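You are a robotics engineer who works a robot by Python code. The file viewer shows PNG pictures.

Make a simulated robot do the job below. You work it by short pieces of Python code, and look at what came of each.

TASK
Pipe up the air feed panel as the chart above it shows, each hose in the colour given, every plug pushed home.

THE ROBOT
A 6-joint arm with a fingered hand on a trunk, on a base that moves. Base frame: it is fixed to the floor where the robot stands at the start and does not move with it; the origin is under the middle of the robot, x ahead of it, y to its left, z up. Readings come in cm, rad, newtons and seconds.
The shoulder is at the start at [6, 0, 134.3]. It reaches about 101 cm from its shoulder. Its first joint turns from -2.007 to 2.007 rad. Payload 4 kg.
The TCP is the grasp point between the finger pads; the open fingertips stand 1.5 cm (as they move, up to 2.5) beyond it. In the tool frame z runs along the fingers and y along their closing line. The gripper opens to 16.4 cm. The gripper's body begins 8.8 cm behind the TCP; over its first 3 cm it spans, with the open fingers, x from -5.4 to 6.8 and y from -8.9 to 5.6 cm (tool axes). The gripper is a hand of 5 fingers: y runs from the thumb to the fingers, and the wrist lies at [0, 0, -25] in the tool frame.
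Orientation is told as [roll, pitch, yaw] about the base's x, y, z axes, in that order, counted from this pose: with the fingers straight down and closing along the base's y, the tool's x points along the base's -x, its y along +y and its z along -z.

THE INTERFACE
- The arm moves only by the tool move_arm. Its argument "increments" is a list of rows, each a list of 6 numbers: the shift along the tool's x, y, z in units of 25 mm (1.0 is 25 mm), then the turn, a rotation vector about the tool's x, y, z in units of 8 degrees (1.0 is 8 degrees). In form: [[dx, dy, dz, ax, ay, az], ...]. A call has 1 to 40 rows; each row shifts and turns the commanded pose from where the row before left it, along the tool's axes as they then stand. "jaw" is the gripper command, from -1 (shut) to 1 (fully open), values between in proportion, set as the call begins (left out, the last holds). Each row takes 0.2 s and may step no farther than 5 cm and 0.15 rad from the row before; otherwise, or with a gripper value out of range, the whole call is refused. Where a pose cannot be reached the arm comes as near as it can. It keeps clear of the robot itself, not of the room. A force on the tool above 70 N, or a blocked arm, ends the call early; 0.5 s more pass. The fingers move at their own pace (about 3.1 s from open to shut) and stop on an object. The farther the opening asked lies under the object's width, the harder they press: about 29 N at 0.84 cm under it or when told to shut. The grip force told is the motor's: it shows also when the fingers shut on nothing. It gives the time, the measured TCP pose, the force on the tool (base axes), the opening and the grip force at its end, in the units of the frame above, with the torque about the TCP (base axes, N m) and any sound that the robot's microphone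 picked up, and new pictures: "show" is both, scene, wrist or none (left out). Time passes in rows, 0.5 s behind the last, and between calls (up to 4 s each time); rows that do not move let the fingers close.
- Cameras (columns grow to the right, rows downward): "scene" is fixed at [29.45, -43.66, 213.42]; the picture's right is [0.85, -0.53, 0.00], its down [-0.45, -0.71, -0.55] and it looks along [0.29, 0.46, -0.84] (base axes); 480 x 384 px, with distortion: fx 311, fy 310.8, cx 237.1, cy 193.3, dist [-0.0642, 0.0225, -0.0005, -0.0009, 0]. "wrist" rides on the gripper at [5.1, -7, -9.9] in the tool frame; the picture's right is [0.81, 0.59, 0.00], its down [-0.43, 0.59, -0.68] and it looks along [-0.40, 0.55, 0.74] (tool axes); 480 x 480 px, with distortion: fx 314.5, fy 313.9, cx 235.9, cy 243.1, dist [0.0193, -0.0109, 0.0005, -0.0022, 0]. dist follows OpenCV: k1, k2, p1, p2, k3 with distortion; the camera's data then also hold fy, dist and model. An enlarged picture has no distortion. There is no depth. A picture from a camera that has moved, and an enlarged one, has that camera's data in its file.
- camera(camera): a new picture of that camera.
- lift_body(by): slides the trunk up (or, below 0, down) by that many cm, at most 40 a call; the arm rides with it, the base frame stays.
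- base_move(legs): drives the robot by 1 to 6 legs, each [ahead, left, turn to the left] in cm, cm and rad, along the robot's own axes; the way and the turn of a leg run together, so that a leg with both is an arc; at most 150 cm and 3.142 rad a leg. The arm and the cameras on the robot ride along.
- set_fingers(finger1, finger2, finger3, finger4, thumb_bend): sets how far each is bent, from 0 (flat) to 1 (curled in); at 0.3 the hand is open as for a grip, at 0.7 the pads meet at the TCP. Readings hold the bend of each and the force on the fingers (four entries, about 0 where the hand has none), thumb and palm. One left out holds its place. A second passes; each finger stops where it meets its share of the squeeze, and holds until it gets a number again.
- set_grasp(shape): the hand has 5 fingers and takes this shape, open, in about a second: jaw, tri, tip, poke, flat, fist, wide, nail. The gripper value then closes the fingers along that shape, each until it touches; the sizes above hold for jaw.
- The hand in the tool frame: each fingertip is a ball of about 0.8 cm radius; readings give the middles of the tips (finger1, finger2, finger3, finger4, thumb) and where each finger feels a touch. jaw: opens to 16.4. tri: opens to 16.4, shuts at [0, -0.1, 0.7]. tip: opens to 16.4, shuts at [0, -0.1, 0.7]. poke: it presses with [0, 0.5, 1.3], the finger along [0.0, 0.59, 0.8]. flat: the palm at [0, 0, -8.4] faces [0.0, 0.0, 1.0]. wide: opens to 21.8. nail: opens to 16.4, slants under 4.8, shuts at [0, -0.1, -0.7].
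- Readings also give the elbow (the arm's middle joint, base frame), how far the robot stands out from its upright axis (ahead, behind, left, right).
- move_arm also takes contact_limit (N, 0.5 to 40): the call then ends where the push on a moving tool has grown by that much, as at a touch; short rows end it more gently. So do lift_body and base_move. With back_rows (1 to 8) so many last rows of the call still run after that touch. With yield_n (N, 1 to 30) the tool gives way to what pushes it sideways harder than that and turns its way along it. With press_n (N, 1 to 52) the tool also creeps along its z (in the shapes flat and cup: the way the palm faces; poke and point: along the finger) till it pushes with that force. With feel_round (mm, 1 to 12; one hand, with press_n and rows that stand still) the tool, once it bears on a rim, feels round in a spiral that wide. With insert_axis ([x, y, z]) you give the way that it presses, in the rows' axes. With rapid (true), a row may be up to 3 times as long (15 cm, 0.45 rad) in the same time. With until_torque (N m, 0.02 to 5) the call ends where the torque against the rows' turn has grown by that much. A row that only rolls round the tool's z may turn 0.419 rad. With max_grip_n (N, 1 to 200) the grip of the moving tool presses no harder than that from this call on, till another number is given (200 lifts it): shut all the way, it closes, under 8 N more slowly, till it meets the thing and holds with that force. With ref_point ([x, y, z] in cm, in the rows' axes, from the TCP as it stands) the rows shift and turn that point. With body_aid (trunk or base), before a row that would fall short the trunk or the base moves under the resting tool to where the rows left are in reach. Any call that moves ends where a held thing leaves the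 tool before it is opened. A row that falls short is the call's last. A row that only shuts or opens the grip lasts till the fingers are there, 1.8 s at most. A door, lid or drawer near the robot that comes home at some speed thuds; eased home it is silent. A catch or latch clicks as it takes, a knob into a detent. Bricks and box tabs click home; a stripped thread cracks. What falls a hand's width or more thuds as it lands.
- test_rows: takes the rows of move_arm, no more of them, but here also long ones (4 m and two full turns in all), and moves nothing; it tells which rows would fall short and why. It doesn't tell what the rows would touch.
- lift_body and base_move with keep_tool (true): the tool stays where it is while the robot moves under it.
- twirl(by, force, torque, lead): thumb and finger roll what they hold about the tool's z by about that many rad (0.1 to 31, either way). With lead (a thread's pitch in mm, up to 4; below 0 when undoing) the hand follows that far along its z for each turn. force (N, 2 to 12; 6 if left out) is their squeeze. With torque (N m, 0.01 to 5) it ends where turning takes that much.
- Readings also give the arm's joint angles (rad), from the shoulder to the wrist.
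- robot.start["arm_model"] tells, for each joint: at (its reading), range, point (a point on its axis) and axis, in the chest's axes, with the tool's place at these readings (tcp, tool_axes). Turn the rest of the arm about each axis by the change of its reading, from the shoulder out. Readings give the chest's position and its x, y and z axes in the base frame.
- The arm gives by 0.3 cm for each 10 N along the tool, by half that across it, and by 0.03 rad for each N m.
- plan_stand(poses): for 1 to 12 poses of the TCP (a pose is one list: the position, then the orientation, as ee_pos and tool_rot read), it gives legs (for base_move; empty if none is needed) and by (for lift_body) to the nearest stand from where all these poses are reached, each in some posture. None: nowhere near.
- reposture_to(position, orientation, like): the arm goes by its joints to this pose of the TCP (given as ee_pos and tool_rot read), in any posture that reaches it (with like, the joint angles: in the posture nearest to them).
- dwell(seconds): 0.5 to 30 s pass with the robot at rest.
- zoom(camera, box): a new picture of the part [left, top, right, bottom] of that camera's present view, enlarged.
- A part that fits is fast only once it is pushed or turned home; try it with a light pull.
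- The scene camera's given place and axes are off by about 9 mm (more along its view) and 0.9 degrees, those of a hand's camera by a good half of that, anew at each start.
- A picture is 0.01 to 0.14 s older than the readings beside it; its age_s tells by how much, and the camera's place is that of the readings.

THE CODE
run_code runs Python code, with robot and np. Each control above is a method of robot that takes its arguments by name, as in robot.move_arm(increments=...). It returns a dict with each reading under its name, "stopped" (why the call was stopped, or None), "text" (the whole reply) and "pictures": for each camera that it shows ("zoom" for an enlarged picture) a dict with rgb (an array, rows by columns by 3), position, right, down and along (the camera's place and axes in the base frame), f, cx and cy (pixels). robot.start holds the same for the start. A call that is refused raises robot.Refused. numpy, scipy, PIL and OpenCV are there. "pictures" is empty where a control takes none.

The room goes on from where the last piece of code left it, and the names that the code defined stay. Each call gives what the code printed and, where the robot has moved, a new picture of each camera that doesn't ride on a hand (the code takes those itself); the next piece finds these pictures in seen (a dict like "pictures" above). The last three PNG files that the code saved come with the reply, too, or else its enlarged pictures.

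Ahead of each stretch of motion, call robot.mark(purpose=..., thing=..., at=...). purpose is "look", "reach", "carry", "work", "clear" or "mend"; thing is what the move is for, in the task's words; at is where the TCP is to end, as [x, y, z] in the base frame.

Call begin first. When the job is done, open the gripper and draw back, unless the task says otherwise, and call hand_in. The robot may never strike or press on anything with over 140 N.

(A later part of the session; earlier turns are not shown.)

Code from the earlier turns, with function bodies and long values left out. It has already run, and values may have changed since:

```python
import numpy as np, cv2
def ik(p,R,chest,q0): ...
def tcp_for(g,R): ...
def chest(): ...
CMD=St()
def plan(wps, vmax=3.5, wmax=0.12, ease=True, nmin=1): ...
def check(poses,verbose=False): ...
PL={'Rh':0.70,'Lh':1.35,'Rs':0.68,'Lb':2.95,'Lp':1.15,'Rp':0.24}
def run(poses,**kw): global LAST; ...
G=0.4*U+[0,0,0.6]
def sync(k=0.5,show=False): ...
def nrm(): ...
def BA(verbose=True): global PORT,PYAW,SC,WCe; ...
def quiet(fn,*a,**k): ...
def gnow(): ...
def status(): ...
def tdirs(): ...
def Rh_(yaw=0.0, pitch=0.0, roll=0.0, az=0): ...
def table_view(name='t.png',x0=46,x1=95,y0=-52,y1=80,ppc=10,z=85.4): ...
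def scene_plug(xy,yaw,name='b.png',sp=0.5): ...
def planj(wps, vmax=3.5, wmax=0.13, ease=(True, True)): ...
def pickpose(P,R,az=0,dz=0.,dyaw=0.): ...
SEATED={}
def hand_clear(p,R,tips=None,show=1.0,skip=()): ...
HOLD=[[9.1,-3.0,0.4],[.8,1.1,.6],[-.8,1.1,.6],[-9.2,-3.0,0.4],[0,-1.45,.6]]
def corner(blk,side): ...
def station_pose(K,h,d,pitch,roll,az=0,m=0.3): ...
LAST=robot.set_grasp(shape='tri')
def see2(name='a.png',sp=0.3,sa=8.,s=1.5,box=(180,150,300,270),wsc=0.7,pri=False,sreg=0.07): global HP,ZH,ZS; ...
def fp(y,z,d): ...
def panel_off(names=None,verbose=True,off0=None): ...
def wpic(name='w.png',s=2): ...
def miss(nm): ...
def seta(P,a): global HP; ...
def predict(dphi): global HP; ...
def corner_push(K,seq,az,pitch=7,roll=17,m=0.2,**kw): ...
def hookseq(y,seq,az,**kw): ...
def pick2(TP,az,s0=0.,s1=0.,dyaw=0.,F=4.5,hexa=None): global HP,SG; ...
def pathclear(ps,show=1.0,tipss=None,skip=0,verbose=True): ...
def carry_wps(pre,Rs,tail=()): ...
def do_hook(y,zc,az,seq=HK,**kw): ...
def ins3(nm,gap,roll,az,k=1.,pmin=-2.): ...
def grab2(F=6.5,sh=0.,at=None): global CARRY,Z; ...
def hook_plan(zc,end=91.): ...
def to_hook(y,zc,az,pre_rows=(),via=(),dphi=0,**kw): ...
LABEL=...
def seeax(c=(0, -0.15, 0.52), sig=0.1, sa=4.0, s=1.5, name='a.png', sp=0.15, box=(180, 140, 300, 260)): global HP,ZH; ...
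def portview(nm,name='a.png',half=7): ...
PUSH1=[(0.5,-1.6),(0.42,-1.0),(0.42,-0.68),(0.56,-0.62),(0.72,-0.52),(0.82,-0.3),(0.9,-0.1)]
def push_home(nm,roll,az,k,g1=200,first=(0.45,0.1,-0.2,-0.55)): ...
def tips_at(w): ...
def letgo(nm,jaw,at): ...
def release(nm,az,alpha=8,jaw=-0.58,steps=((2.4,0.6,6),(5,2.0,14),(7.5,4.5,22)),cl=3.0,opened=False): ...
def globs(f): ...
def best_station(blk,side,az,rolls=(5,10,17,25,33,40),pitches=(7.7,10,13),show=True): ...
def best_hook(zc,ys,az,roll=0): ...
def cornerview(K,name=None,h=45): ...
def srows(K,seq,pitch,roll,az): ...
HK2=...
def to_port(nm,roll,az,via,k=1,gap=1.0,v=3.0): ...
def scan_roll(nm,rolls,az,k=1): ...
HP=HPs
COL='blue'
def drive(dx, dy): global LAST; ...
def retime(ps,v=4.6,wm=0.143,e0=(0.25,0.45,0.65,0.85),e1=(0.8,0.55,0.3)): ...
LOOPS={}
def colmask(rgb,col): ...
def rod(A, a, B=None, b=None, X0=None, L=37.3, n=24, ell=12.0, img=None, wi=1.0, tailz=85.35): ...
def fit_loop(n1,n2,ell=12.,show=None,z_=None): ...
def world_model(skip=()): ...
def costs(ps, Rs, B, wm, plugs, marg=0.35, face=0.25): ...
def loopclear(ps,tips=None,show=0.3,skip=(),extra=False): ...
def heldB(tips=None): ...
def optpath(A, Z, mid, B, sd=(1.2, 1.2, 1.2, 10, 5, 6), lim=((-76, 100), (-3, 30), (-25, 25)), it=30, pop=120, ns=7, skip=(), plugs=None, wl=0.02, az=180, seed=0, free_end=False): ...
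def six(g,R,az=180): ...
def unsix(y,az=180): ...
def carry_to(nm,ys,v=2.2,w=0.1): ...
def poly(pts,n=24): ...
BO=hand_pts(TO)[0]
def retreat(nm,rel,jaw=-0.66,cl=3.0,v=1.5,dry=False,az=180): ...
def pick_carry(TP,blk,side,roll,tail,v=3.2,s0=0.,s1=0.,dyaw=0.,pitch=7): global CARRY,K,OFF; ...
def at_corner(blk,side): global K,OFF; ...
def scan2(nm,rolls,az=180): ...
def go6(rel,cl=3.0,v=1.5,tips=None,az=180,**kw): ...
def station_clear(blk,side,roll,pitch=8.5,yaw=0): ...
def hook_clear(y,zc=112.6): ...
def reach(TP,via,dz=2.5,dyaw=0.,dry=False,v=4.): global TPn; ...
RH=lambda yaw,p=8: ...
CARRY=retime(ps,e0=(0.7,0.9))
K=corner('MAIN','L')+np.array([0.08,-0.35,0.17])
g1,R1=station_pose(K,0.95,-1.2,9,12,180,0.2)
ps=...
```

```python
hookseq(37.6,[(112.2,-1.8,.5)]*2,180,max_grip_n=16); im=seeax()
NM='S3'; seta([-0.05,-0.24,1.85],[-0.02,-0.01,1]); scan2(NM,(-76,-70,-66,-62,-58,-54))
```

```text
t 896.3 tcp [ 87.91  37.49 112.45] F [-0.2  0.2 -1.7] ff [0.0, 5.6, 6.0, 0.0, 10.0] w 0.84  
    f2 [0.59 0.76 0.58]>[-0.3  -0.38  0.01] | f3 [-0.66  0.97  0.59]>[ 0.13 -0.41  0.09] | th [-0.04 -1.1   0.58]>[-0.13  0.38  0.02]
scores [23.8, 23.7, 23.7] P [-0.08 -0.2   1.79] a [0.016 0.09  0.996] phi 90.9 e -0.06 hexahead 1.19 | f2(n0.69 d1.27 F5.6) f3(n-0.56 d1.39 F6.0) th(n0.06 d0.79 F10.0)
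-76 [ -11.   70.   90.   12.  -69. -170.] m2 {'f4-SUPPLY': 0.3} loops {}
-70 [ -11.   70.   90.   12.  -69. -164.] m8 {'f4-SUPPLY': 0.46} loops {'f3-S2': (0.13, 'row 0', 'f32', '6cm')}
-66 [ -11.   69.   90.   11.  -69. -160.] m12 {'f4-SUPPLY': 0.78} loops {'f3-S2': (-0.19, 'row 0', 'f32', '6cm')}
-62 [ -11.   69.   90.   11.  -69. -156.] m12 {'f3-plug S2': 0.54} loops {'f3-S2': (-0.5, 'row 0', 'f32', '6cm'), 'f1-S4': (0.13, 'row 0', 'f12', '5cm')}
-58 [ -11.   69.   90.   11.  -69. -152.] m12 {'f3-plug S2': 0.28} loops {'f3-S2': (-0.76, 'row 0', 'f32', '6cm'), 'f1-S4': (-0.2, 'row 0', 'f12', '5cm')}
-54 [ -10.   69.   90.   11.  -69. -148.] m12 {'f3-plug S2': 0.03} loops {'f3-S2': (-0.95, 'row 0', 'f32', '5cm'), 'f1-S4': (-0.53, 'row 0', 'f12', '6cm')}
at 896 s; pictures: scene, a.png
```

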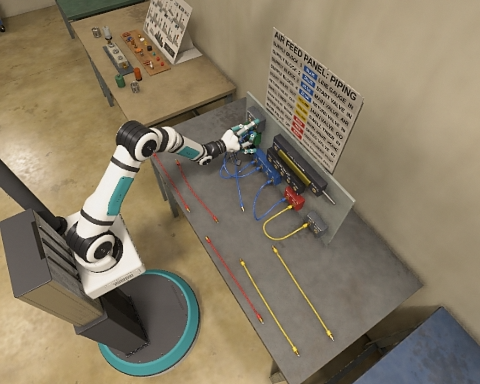

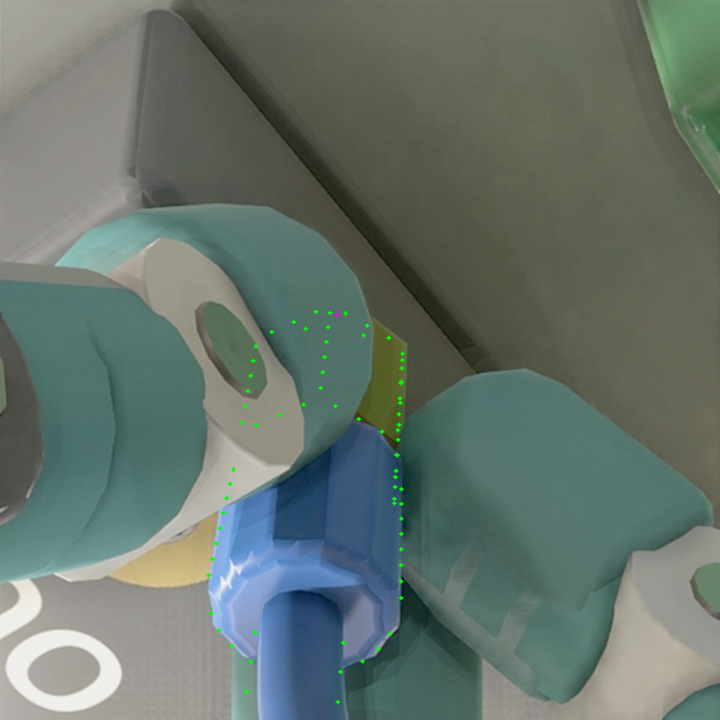

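```python
ROLL=-68; OFF=np.array([0.1,-0.22,0.22]); B=heldB(); Zs=six(*ins3(NM,1.0,ROLL,180,1)); A=six(fp(37.0,111.4,-3.6),CMD.R)
M=optpath(A,Zs,[Zs+[-1.5,1,11,25,5,0],Zs+[-0.5,-1.3,4,0,3,0],Zs+[-0.3,-1.3,0.3,0,0,0]],B,sd=(.5,.6,.7,4,2,3),wl=0.02,lim=((-73,100),(-2,30),(-25,25))); print((M-Zs).round(1))
ps,ok=carry_to(NM,[A]+list(M)+[Zs]); print(ok)
```

```text
cost 0.89
[[-0.4  6.4 12.5 43.5 -0.1  2.2]
 [-0.3  2.   7.1 18.6  0.   3.8]
 [-0.1 -1.6  1.7 -3.9 -0.4  4. ]]
rows 17 margin 9 deg, max dq 0.09, min|q5| 58, end q [ -11.   68.   94.   12.  -72. -162.]
clear {}
loops {'f3-S2': (-0.03, 'row 16', 'f32', '7cm')}
True
at 896 s; pictures: none, as the robot has not moved
```

```python
def arrive(nm,ps):
    global OFF
    robot.mark(purpose='carry',thing='%s hose plug to %s'%(COL,LABEL[nm]),at=list(map(float,ps[-1][0])))
    quiet(run,ps); status(); tdirs(); sync(0.5); OFF=panel_off(); see2(sp=.15,sa=5); miss(nm)
arrive(NM,ps); table_view(x0=50,y0=-10,y1=55,ppc=16)
```

```text
t 900.2 tcp [86.58 26.01 93.55] F [-0.3  0.1 -0.3] ff [0.0, 5.9, 6.7, 0.0, 10.5] w 0.86  
    f2 [0.59 0.76 0.58]>[-0.35 -0.4  -0.05] | f3 [-0.66  0.97  0.59]>[ 0.11 -0.41 -0.05] | th [-0.04 -1.1   0.58]>[ 0.    0.39 -0.04]
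S3 [ 0.02 -0.06  0.22] 54% => off [ 0.03 -0.07  0.22] sd [0.18 0.12 0.1 ]
scores [34.3, 32.6] sreg [0.01 0.01] P [-0.2  -0.05  2.11] a [0.037 0.032 0.999] phi 92.1 e -0.22 hexahead 1.52 | f2(n0.85 d1.21 F5.9) f3(n-0.40 d1.14 F6.7) th(n0.22 d1.02 F10.5)
pin end: gap 0.68 left -0.01 up -0.24 | tilt left -2.1 up -3.4
at 900 s; pictures: scene, a.png, t.png
```

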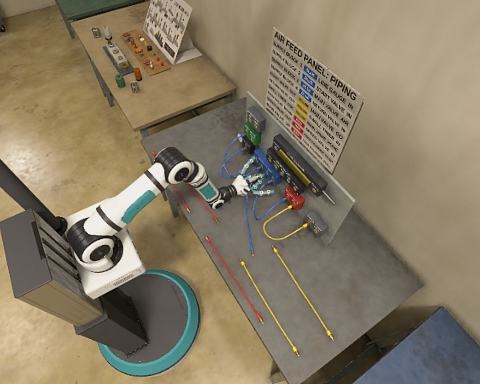

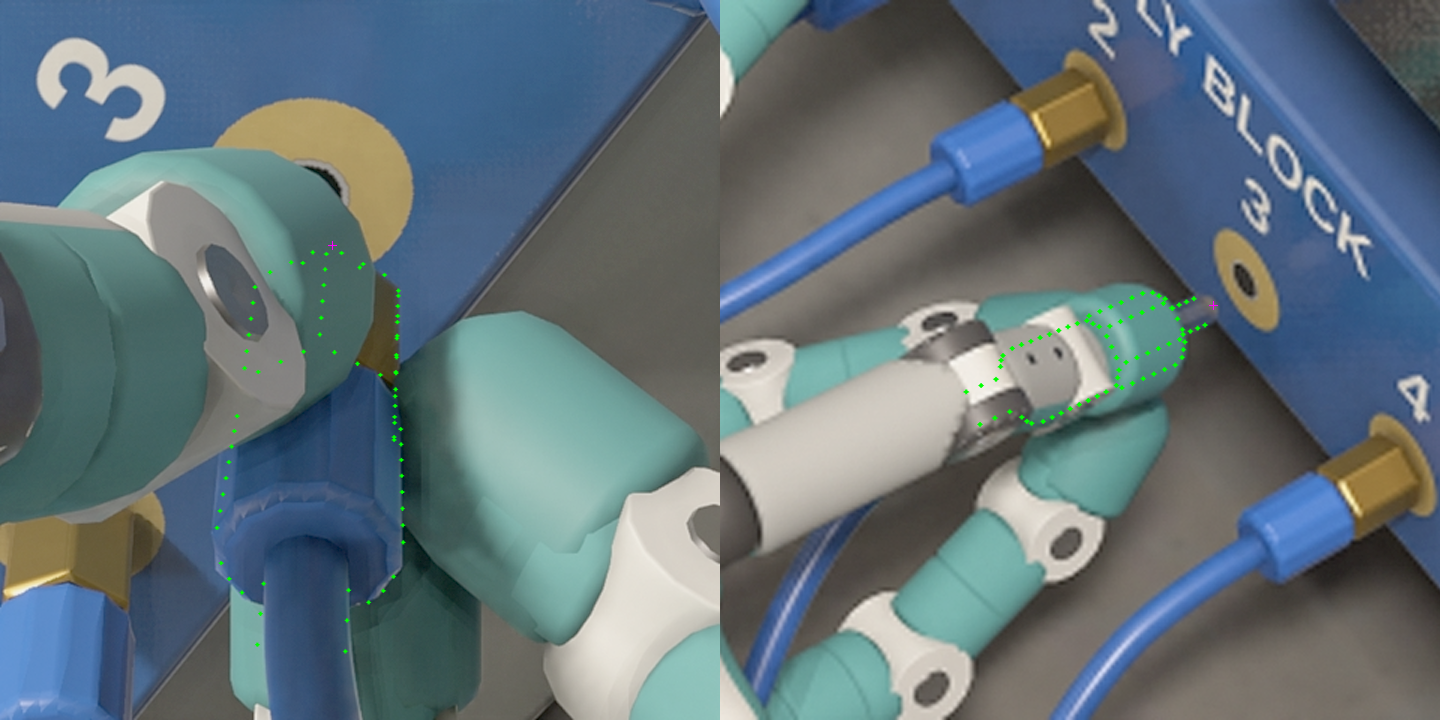

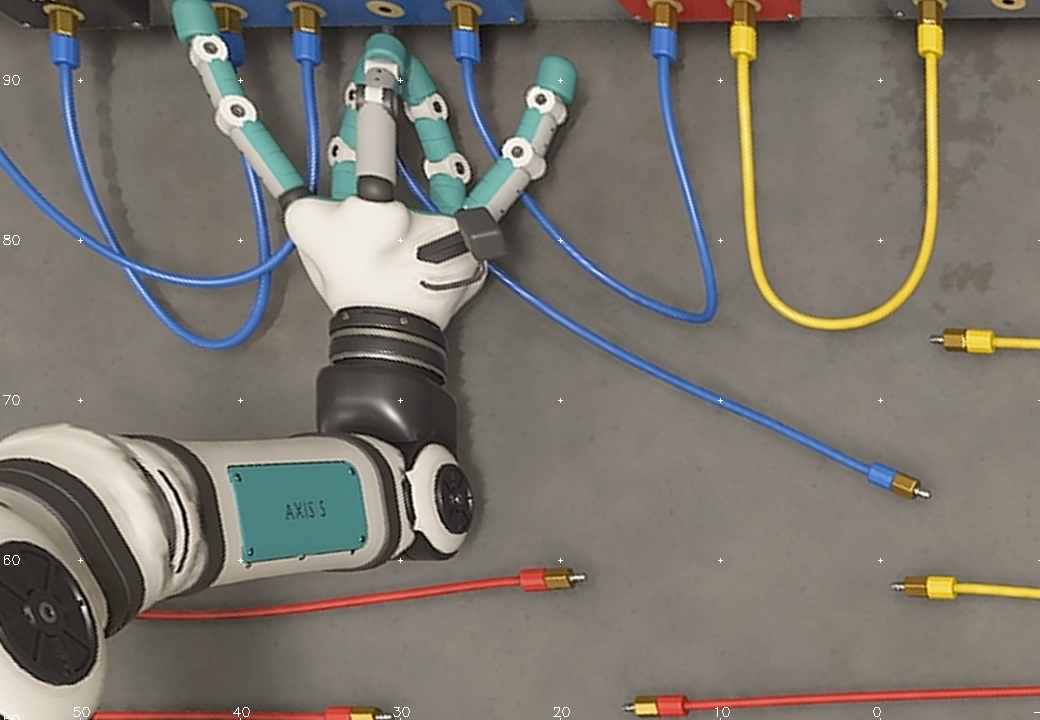

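```python
seta([-0.17,-0.1,2.05],[0.03,0.03,1]); miss(NM); scan2(NM,(-70,-68,-66))
ok=push_home(NM,ROLL,180,1,first=(0.4,0.1,-0.2,-0.55)); print(ok); portview(NM,half=10)
```

```text
pin end: gap 0.74 left -0.05 up -0.20 | tilt left -1.8 up -3.2
-70 [ -10.   71.   90.    8.  -73. -163.] m8 {} loops {}
-68 [ -10.   71.   90.    9.  -73. -161.] m8 {} loops {}
-66 [ -10.   71.   90.    9.  -73. -159.] m8 {} loops {}
t 901.4 tcp [87.87 25.95 93.53] F [-3.7  0.8 -1.2] ff [0.0, 13.1, 13.9, 0.0, 20.7] w 0.82  
t 902.5 tcp [88.92 25.97 93.52] F [-12.8  -0.7  -0.2] ff [0.0, 17.9, 18.7, 0.0, 31.3] w 0.91  ['heard: snap']
t 903.4 tcp [88.12 25.96 93.52] F [ 5.1 -1.4 -2.4] ff [0.0, 16.0, 16.1, 0.1, 24.6] w 0.89  
gap at the pull -0.80
True
at 903 s; pictures: scene, a.png
```

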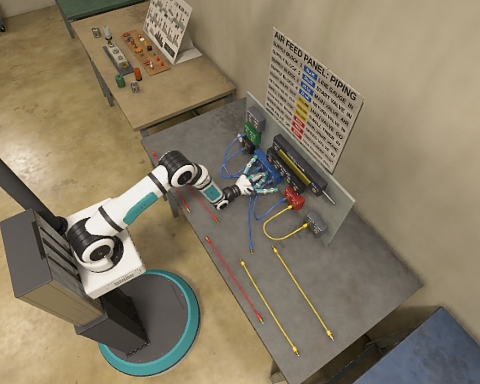

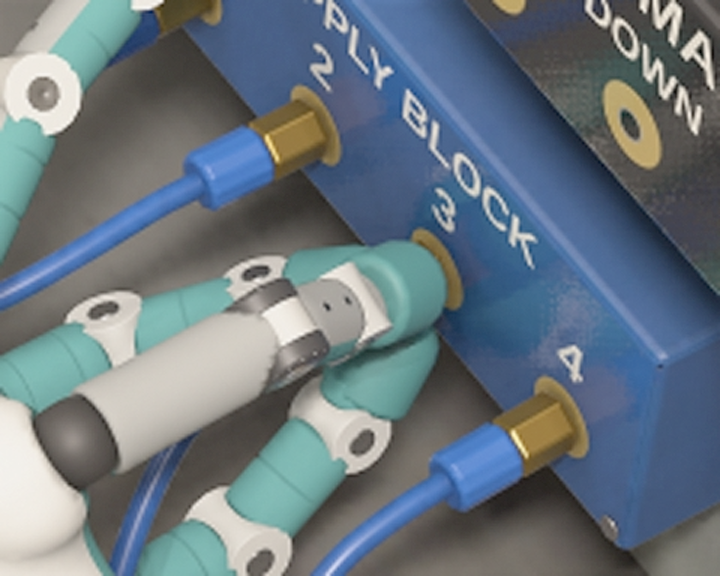

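```python
SEATED['S3']='blue'
LOOPS[('S3',None)]=poly([PORT['S3']-3*nrm(),[85,26,93.1],[82.5,25.2,91.6],[80,23.8,89.3],[76,21,86.3],[73,16,85.4],[69,8,85.4],[65.7,1,85.6]])
A=six(gnow()+0.15*nrm(),CMD.R); Zs=A+[-8,0,11,45,25,0]
M=optpath(A,Zs,[A+[-3.5,0,0,0,0,0],A+[-5.5,-0.3,1.5,15,5,0],A+[-6.5,0,4.5,30,14,0]],BO,sd=(.5,.4,.4,4,3,3),wl=0.03,lim=((-73,100),(-1,30),(-25,25))); print((M-A).round(1))
retreat(NM,list(M-A)+[Zs-A],dry=True)
```

```text
cost 1.11
[[-5.2 -1.1 -1.6 20.8  3.   3.9]
 [-6.7 -0.2 -0.3 30.6  8.2  6.1]
 [-7.4 -0.1  5.2 37.5 16.3  3.3]]
rows 16 margin 4 deg, max dq 0.10, min|q5| 40, end q [ -11.   35.  117.   14.  -40. -120.]
clear {'f2-TABLE': (0.24, 3), 'th-plug S3': (0.33, 0)}
loops {'pa-S3': (-0.58, 'row 0', 'palm', '9cm'), 'f2-S3': (0.0, 'row 1', 'f22', '10cm')}
not run
at 903 s; pictures: none, as the robot has not moved
```

```python
retreat(NM,[(-2.8,-0.3,-0.4,8,1,2),(-5.2,-1.1,-1.0,20,4,4),(-6.7,-0.5,0.2,30,9,6),(-7.4,-0.2,5.2,37,17,3),(-8,-0.5,10,45,26,0)])
table_view(x0=46,y0=-25,y1=55,ppc=14); TP=scene_plug((64.3,-2.2),-116)
```

```text
rows 16 margin 5 deg, max dq 0.09, min|q5| 39, end q [ -11.   36.  117.   13.  -39. -120.]
clear {'th-plug S3': (0.39, 1)}
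loops {'pa-S3': (-0.38, 'row 0', 'palm', '9cm'), 'f2-S3': (-0.23, 'row 6', 'f20', '6cm'), 'f3-S2': (0.02, 'row 3', 'f32', '7cm')}
t 904.5 tcp [88.27 25.96 93.52] F [ 0.6  0.1 -0.6] ff [0.1, 0.0, 0.0, 0.0, 0.1] w 2.91  
t 912.0 tcp [ 80.28  25.57 103.91] F [ 0.2 -0.5 -0.9] ff [0.0, 0.1, 0.0, 0.1, 0.0] w 2.88  
scene plug [64.34 -1.6  85.73] yaw -113.6 score 55.9
at 912 s; pictures: scene, t.png, b.png
```

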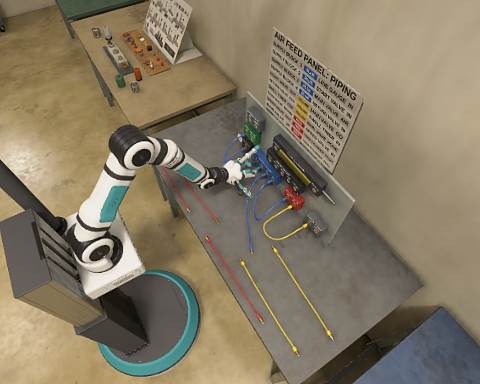

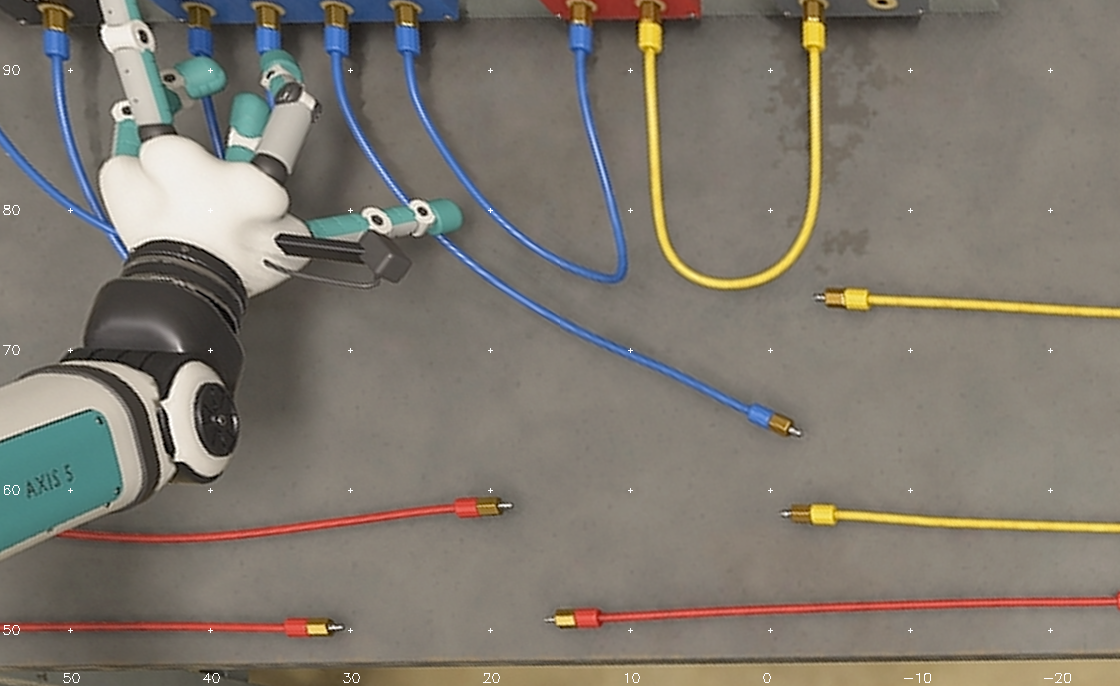

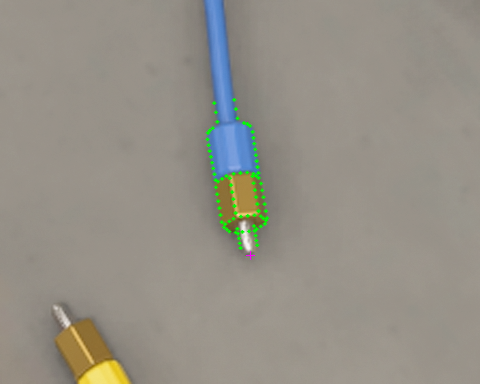

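```python
TP=reach(TP,[((74,17,104),0.35),((67,4,98),0.8)],dyaw=8); wpic()
g,R=pickpose(*TP,180,0,8); p=tcp_for(g,R)
for t in ([-11.3,-3.6,-0.9],[-8.93,-2.86,0.53],[11.3,-3.6,-0.9],[8.96,-2.94,0.55]): print((p+R@np.array(t)).round(2))
```

```text
rows 24 margin 25 end q [18. 45. 98. -0. 37. -2.] table 6.6 2.4 face 5.2 19.4
rows 22 margin 25 deg, max dq 0.12, min|q5| 2, end q [18. 45. 98. -0. 37. -2.]
clear {}
loops {}
at the pick: margin 46 loops {'f2-S3': (0.0, 'row 0', 'f20', '37cm')}
t 917.4 tcp [65.15 -0.23 89.  ] F [ 0.2 -0.5  0. ] ff [0.0, 0.1, 0.0, 0.1, 0.0] w 2.89  
wrist plug [64.1  -1.54 85.68] d [-0.23  0.06 -0.05] yaw -113.1 score 27.2 meas-cmd [ 0.06  0.06 -0.06]
[ 58.48 -10.13  87.4 ]
[59.81 -8.04 85.97]
[64.38 11.68 87.4 ]
[64.41  9.25 85.95]
at 917 s; pictures: scene, a.png, w.png
```

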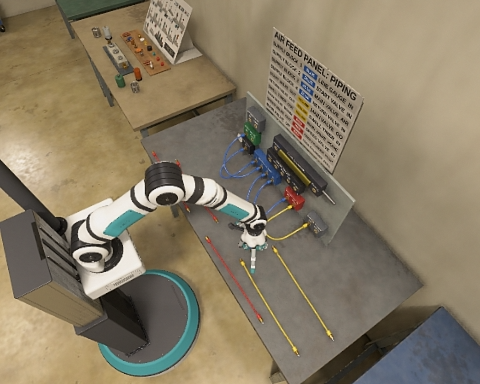

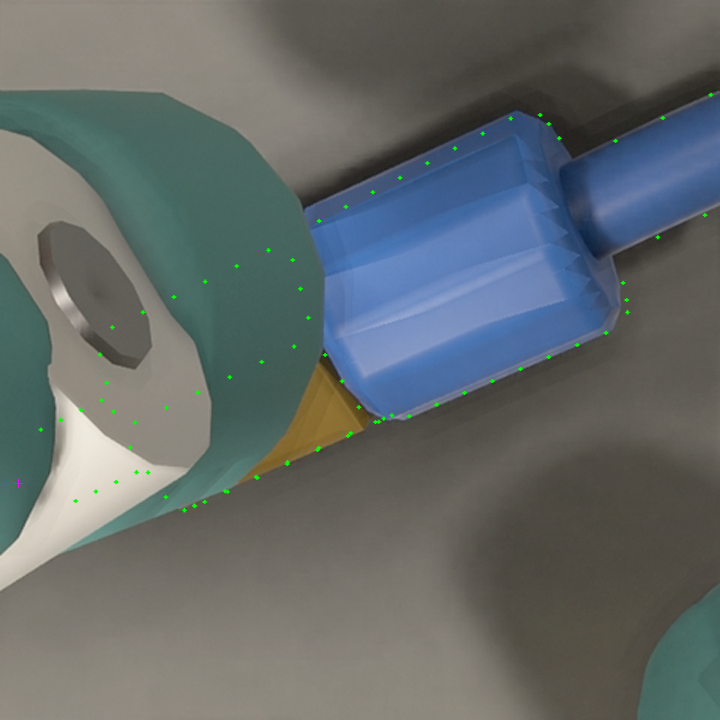

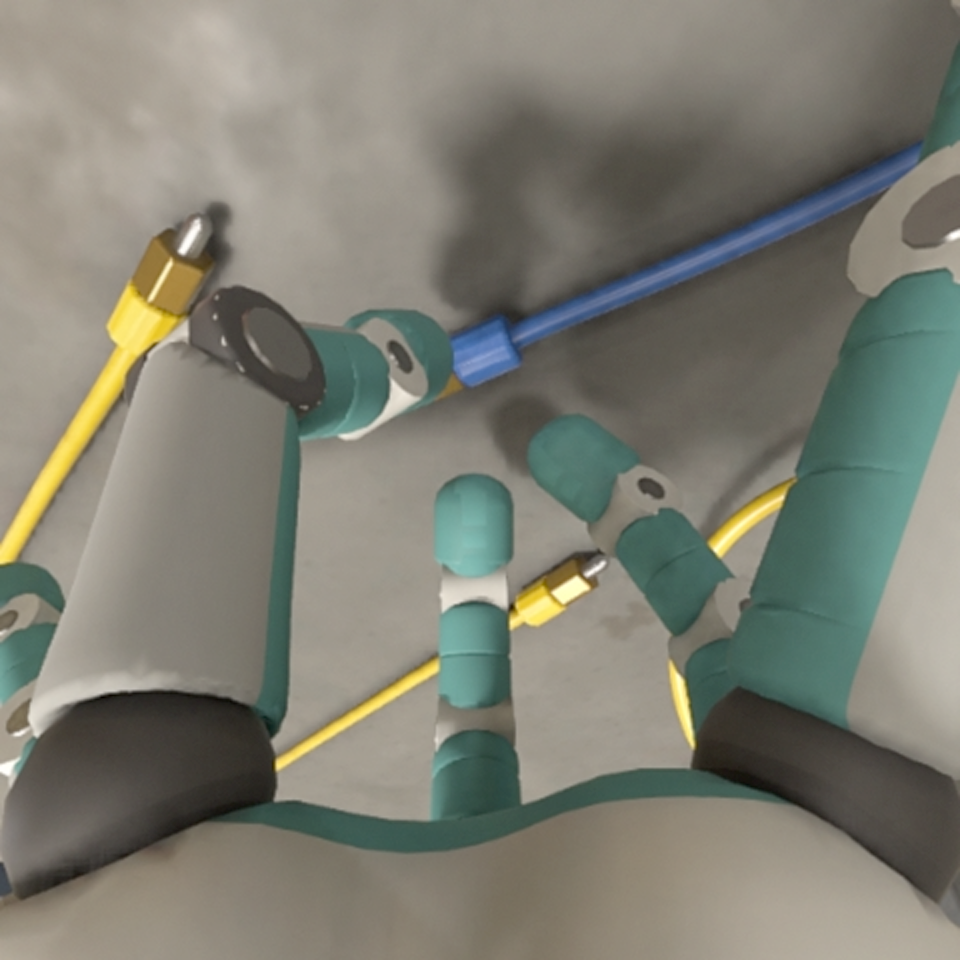

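```python
_retime=retime
def minq5(ps):
    q=np.array(LAST['joint angles']); m=9
    for p,R in ps: q,e=ik(p,R,chest(),q); m=min(m,abs(q[5]))
    return m
def retime(ps,v=4.6,wm=0.143,e0=(0.25,0.45,0.65,0.85),e1=(0.8,0.55,0.3)):
    c=[_retime(ps,v,wm,tuple(min(1,e*k) for e in e0),e1) for k in (1,0.88,0.76,0.64,1.12)]; s=[min(minq5(x),0.07) for x in c]
    return c[int(np.argmax(s))]
def pick_plan(blk,side,roll,tail,v=3.2,pitch=7):
    global CARRY,K
    K=corner(blk,side)+OFF; pre,Rs=station_pose(K,0.8,-2.6,pitch,roll,180,m=0.2)
    ps,m,c1,c2=planj(carry_wps(pre,Rs,[(np.array(g,float),u) for g,u in tail]),v,0.14); CARRY=retime(ps,v,0.14); m=check(CARRY); c=pathclear(CARRY,1.5,(HOLD,),skip=4); loopclear(CARRY[3:],HOLD)
    return m>0.02 and c>0.3
LOOPS.pop(('S3',None)); OFF=np.array([0.05,-0.15,0.2])
pick2(TP,180,dyaw=8); ok=pick_plan('MAIN','L',12,[((70,6,101),0.72),((76,14,107),0.88),((82.5,23,110),0.97)]); print(ok)
```

```text
touch at 85.88 [0.0, 1.0, 0.0, 0.1, 0.0, 0.0] [0.4, 1.5, 1.3]     f2 [1.32 1.73 0.69]>[-0.09 -0.08  0.91] | f3 [-1.28  1.86  0.68]>None | th [ 0.08 -2.21  0.64]>None
rows 27 margin 13 end q [ -13.   42.  106.   16.  -52. -110.] table 1.0 14.4 face 3.2 1.0
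rows 26 margin 13 deg, max dq 0.15, min|q5| 3, end q [ -13.   42.  106.   16.  -52. -110.]
clear {}
loops {}
True
at 918 s; pictures: scene
```

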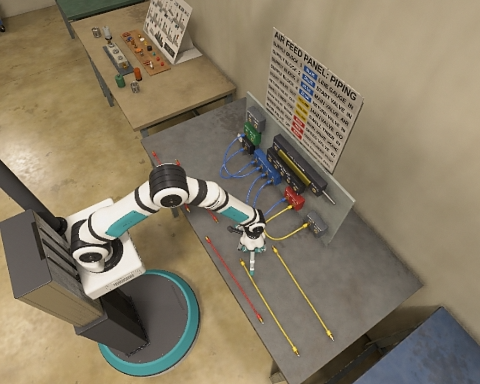

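```python
ok=grab2(); print(ok,'short' in LAST['text'])
if ok and 'short' not in LAST['text']: at_corner('MAIN','L')
```

```text
t 920.4 tcp [64.9  -0.17 86.44] F [0.1 0.  0.2] ff [0.0, 2.8, 2.3, 0.1, 4.8] w 1.52  
    f2 [0.74 1.11 0.59]>[-0.04 -0.61  0.02] | f3 [-0.78  1.02  0.59]>[ 0.2  -0.46  0.04] | th [ 0.02 -1.47  0.61]>[-0.04  0.62  0.  ]
t 926.7 tcp [ 87.25  28.28 110.39] F [-0.5  0.1  0.4] ff [0.1, 3.4, 3.0, 0.0, 4.9] w 1.52  
    f2 [0.72 0.93 0.64]>[-0.14 -0.44  0.01] | f3 [-0.66  1.13  0.54]>[ 0.17 -0.52  0.07] | th [ 0.02 -1.47  0.61]>[-0.01  0.57  0.03]
True False
SPEED_IN [ 0.11 -0.42  0.03] 46% | PUSH [ 0.25 -0.19  0.1 ] 96% | GO [ 0.29 -0.21  0.1 ] 100% => off [ 0.26 -0.2   0.11] sd [0.06 0.03 0.03]
scores [64.6, 64.4] sreg [ 0.02 -0.03] P [-1.61 -0.26  0.91] a [-0.999  0.028 -0.046] phi -2.6 e 0.38 hexahead 1.62 | f2(n-0.37 d1.31 F3.4) f3(n-0.41 d1.47 F3.0) th(n-0.37 d1.22 F4.9)
at 927 s; pictures: scene, a.png, b.png
```

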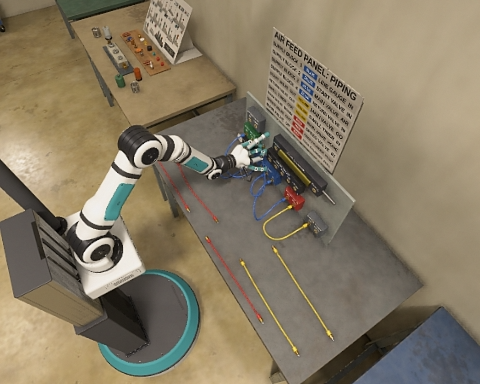

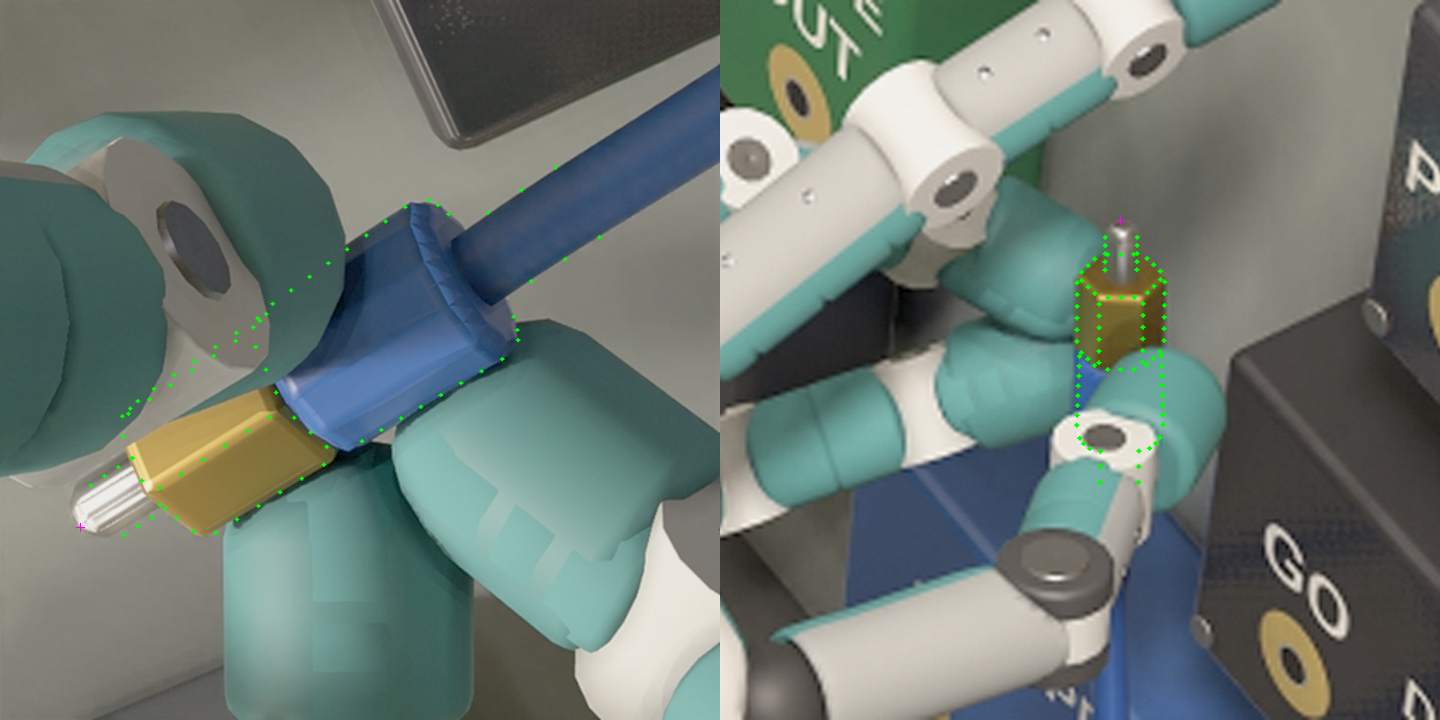

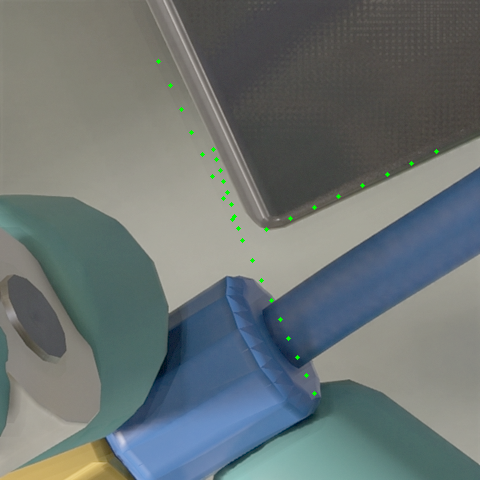

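```python
K=K+[0,0,-0.09]
robot.mark(purpose='work',thing='blue hose plug: tip it in the fingers at the block corner',at=list(map(float,K-0.6*nrm())))
corner_push(K,PUSH1+[(.93,.08),(.95,.22),(.95,.32)],180,8.5,12); predict(39); im=see2(sp=.25,sa=9)
```

```text
t 929.1 tcp [ 90.4   28.29 110.  ] F [-1.5  0.6  0.8] ff [0.6, 2.7, 4.1, 0.0, 4.6] w 1.51  
    f1 [ 8.89 -2.95  0.53]>[-0.16  0.1   0.73] | f2 [0.7  0.88 0.53]>[-0.52 -0.24 -0.17] | f3 [-0.72  1.01  0.42]>[ 0.21 -0.42  0.17] | th [-0.01 -1.42  0.45]>[ 0.01  0.63 -0.11]
scores [59.3, 58.9] sreg [-0.02 -0.13] P [-1.29 -0.22  1.26] a [-0.795  0.073  0.602] phi 37.2 e -0.14 hexahead 1.50 | f2(n0.62 d1.39 F2.7) f3(n-0.33 d1.34 F4.1) th(n0.13 d1.09 F4.6)
at 929 s; pictures: scene, a.png
```

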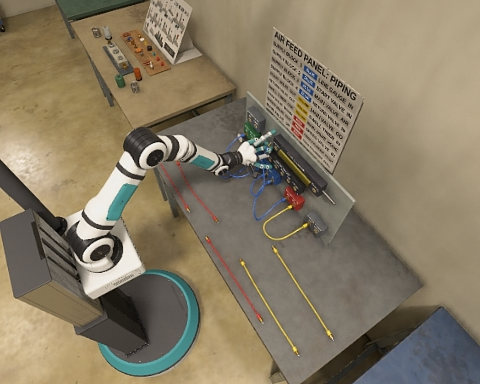

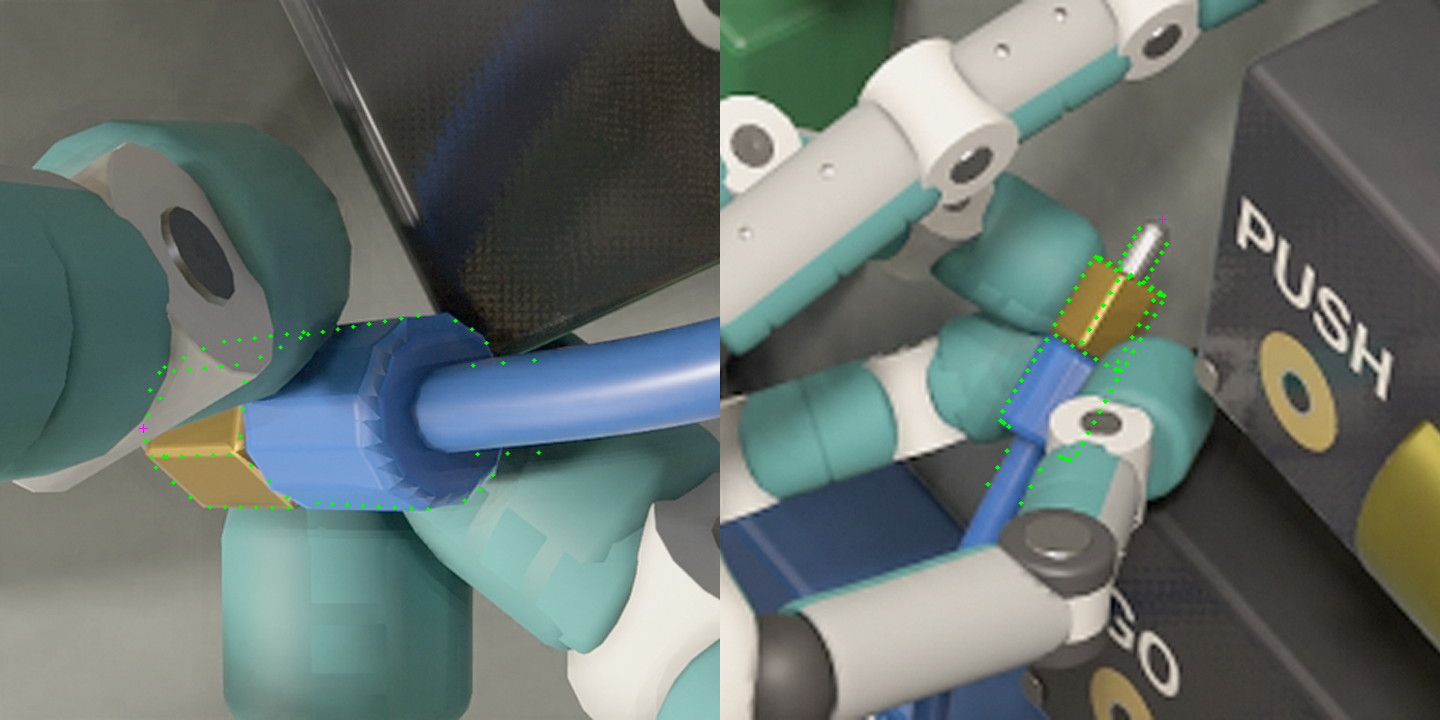

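```python
quiet(run,srows(K,[(.96,.39),(.97,.46)],9.6,12,180)); status(); tdirs(); predict(2); im=see2(sp=.15,sa=5)
```

```text
t 929.8 tcp [ 90.56  28.3  110.  ] F [-1.5 -0.3  1.2] ff [0.8, 2.4, 3.6, 0.0, 3.8] w 1.5  
    f1 [ 8.89 -2.95  0.53]>[-0.2   0.01  0.66] | f2 [0.7  0.88 0.53]>[-0.54 -0.19 -0.13] | f3 [-0.72  1.01  0.42]>[ 0.25 -0.3   0.1 ] | th [-0.04 -1.37  0.46]>[ 0.    0.55 -0.09]
scores [59.6, 59.5] sreg [-0.08 -0.09] P [-1.31 -0.08  1.31] a [-0.751  0.092  0.654] phi 41.0 e -0.20 hexahead 1.53 | f2(n0.72 d1.36 F2.4) f3(n-0.29 d1.22 F3.6) th(n0.19 d1.16 F3.8)
at 930 s; pictures: scene, a.png
```

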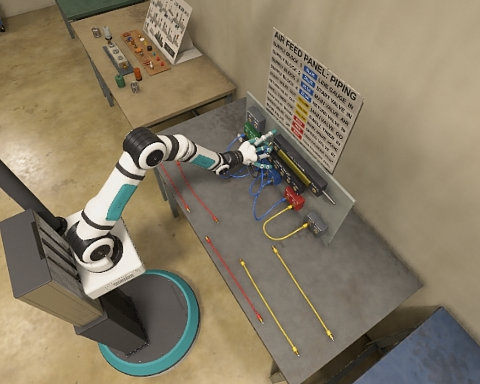

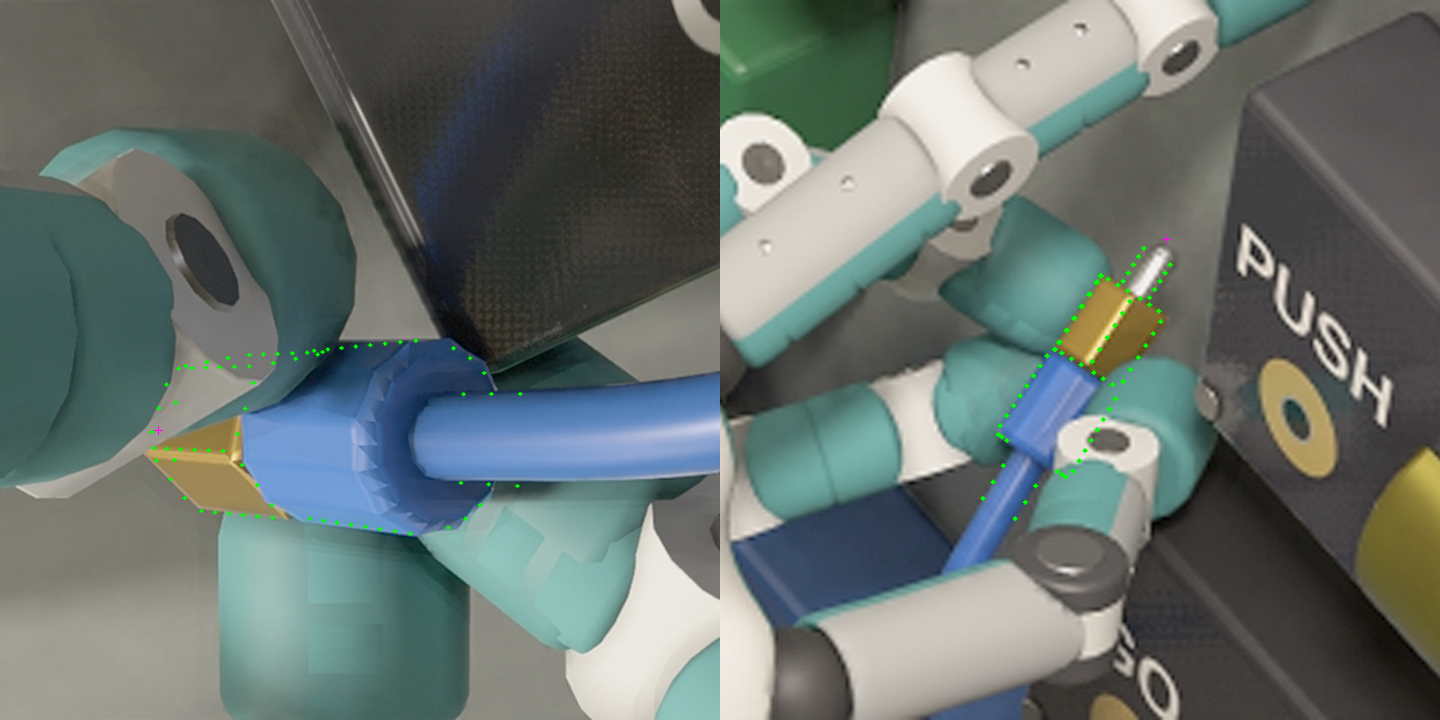

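```python
OFF=np.array([0.2,-0.2,0.13])
robot.mark(purpose='work',thing='blue hose plug: straighten in the fingers under the block edge',at=list(map(float,fp(24.2,112.2,-2.4))))
to_hook(24.2,112.6,180,via=[(27.6,None,-2.0)],jaw=-0.93,max_grip_n=7); OFF=panel_off(); im=see2(sp=.15,sa=5); _=hook_plan(112.6)
```

```text
clear {'f4-CYL': (0.15, 6), 'f2-MAIN': (0.42, 6)}
t 931.8 tcp [ 88.85  24.18 110.22] F [ 0.2  0.7 -0.6] ff [0.1, 1.8, 2.4, 0.0, 2.7] w 1.35  
    f2 [0.61 0.97 0.58]>[-0.3  -0.42 -0.11] | f3 [-0.72  1.01  0.42]>[ 0.2  -0.43  0.18] | th [ 0.04 -1.42  0.63]>[-0.07  0.57 -0.14]
SPEED_OUT [ 0.17 -0.47  0.09] 100% | GO [ 0.22 -0.38  0.07] 100% | DOWN [ 0.18 -0.4   0.07] 96% => off [ 0.19 -0.4   0.08] sd [0.06 0.04 0.02]
scores [65.2, 65.1] sreg [ 0.01 -0.02] P [-1.36 -0.19  1.3 ] a [-0.81   0.027  0.586] phi 35.9 e -0.20 hexahead 1.53 | f2(n0.57 d1.34 F1.8) f3(n-0.34 d1.27 F2.4) th(n0.28 d1.22 F2.7)
hexahead 1.56 phi 36 pin centre in by 0.12 [[110.08, -1.0], [110.38, -1.0], [110.61, -1.28], [110.88, -1.52], [111.19, -1.71], [111.53, -1.76], [111.88, -1.76], [112.24, -1.76]]
at 932 s; pictures: scene, a.png
```

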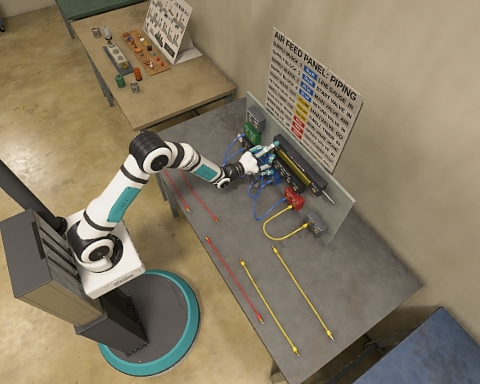

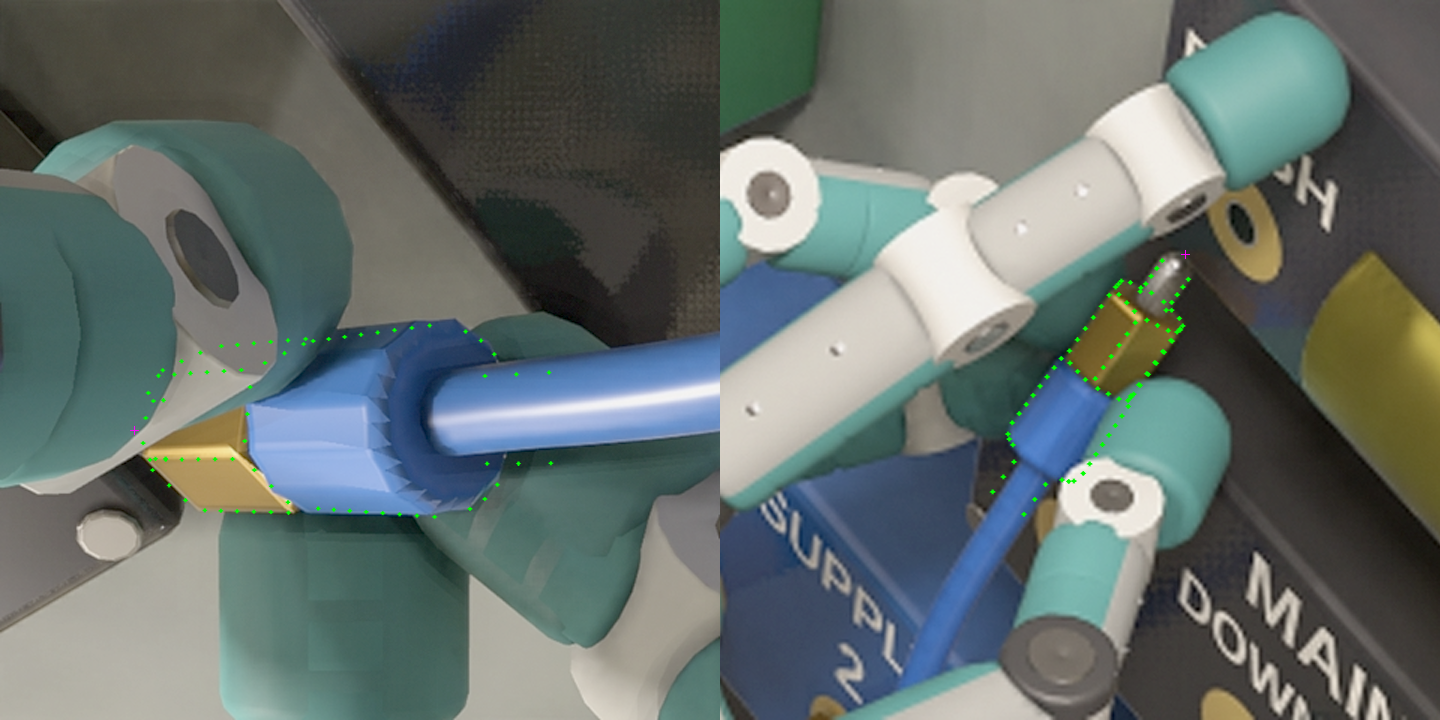

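```python
def hook_search(y,zc=112.6):
    P,Rp=HP; pe=P+(PL['Lp']-0.245)*Rp[:,0]; out=[]
    for pi_ in (-1,0,1,2,3,4,6):
      for ya in (0,-3,-6,-9):
        for ro in (0,6,12):
            R=Rh_(pitch=pi_,yaw=ya,roll=ro,az=180); v=R@(pe-G); z0=zc-0.245-v[2]
            for d in np.arange(-0.5,-1.2,-0.05):
                c=min(min(hand_clear(tcp_for(fp(y,z0+dz,d+dd),R)-OFF,R,None,0.5).values(),default=.5) for dz,dd in ((-0.08,0),(0.25,-0.05),(0.5,-0.28),(0.8,-0.52)))
                if c>0.08: out.append((round(d+v@nrm(),2),pi_,ya,ro,round(d,2),round(z0,2),c)); break
    out.sort(reverse=True); return out
o=hook_search(24.2); print(o[:8]); print([x for x in o if x[2]==0 and x[3]==0]); print(hook_search(37.6)[:3])
```

```text
[(np.float64(0.65), 3, -9, 12, np.float64(-0.5), np.float64(110.48), 0.12), (np.float64(0.64), 2, -6, 12, np.float64(-0.5), np.float64(110.46), 0.16), (np.float64(0.63), 4, -9, 12, np.float64(-0.55), np.float64(110.5), 0.12), (np.float64(0.63), 3, -9, 6, np.float64(-0.55), np.float64(110.45), 0.09), (np.float64(0.62), 2, -6, 6, np.float64(-0.55), np.float64(110.43), 0.1), (np.float64(0.62), 2, -9, 12, np.float64(-0.5), np.float64(110.46), 0.15), (np.float64(0.61), 1, -6, 12, np.float64(-0.5), np.float64(110.44), 0.2), (np.float64(0.61), 0, -3, 6, np.float64(-0.5), np.float64(110.39), 0.11)]
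[(np.float64(0.49), -1, 0, 0, np.float64(-0.6), np.float64(110.36), 0.09), (np.float64(0.47), 0, 0, 0, np.float64(-0.65), np.float64(110.38), 0.12), (np.float64(0.36), 1, 0, 0, np.float64(-0.8), np.float64(110.4), 0.11), (np.float64(0.24), 2, 0, 0, np.float64(-0.95), np.float64(110.42), 0.1), (np.float64(0.12), 3, 0, 0, np.float64(-1.1), np.float64(110.44), 0.09)]
[(np.float64(0.82), 6, 0, 12, np.float64(-0.5), np.float64(110.55), 0.18), (np.float64(0.82), 6, 0, 6, np.float64(-0.5), np.float64(110.52), 0.28), (np.float64(0.81), 6, -3, 6, np.float64(-0.5), np.float64(110.52), 0.22)]
at 932 s; pictures: none, as the robot has not moved
```

```python
HK3=[(-2.4,-0.8,1.2,-3,4),(-2.33,-0.6,1,-5,6),(-2.1,-0.6,1,-5,6),(-1.88,-0.9,1,-4.5,5),(-1.62,-1.22,1,-3.5,4),(-1.33,-1.48,.9,-2.5,3),(-1.03,-1.67,.8,-1.5,2),(-.7,-1.77,.6,-.5,1),(-.4,-1.8,.5,0,0)]
def hook3(y,zc=112.6,seq=HK3,**kw):
    ps=[(tcp_for(fp(y,zc+z,d),Rh_(pitch=p,yaw=ya,roll=ro,az=180)),Rh_(pitch=p,yaw=ya,roll=ro,az=180)) for z,d,p,ya,ro in seq]
    if pathclear(ps,0.4,(None,))<0.0: raise RuntimeError('not clear')
    quiet(run,ps,jaw=-1,max_grip_n=7.5); status(); tdirs(); seta([-0.02,-0.2,1.75],[-0.03,0.0,1]); return seeax(sa=6)
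im=hook3(24.2)
```

```text
clear {'f2-MAIN': (0.12, 1), 'f4-CYL': (0.24, 1)}
t 934.1 tcp [ 88.12  23.97 112.28] F [ 0.  -0.3 -0.4] ff [0.0, 2.8, 1.0, 0.1, 2.3] w 1.27  
    f2 [0.82 0.83 0.67]>[-0.51 -0.51 -0.09] | f3 [-0.7   0.91  0.43]>[ 0.41 -0.53  0.09] | th [-0.05 -1.2   0.49]>[0.09 0.37 0.01]
scores [23.9, 23.9, 23.2] P [ 0.03 -0.26  1.7 ] a [-0.069  0.068  0.995] phi 86.0 e 0.10 hexahead 1.17 | f2(n0.72 d1.36 F2.8) f3(n-0.81 d1.49 F1.0) th(n-0.16 d0.87 F2.3)
at 934 s; pictures: scene, a.png
```

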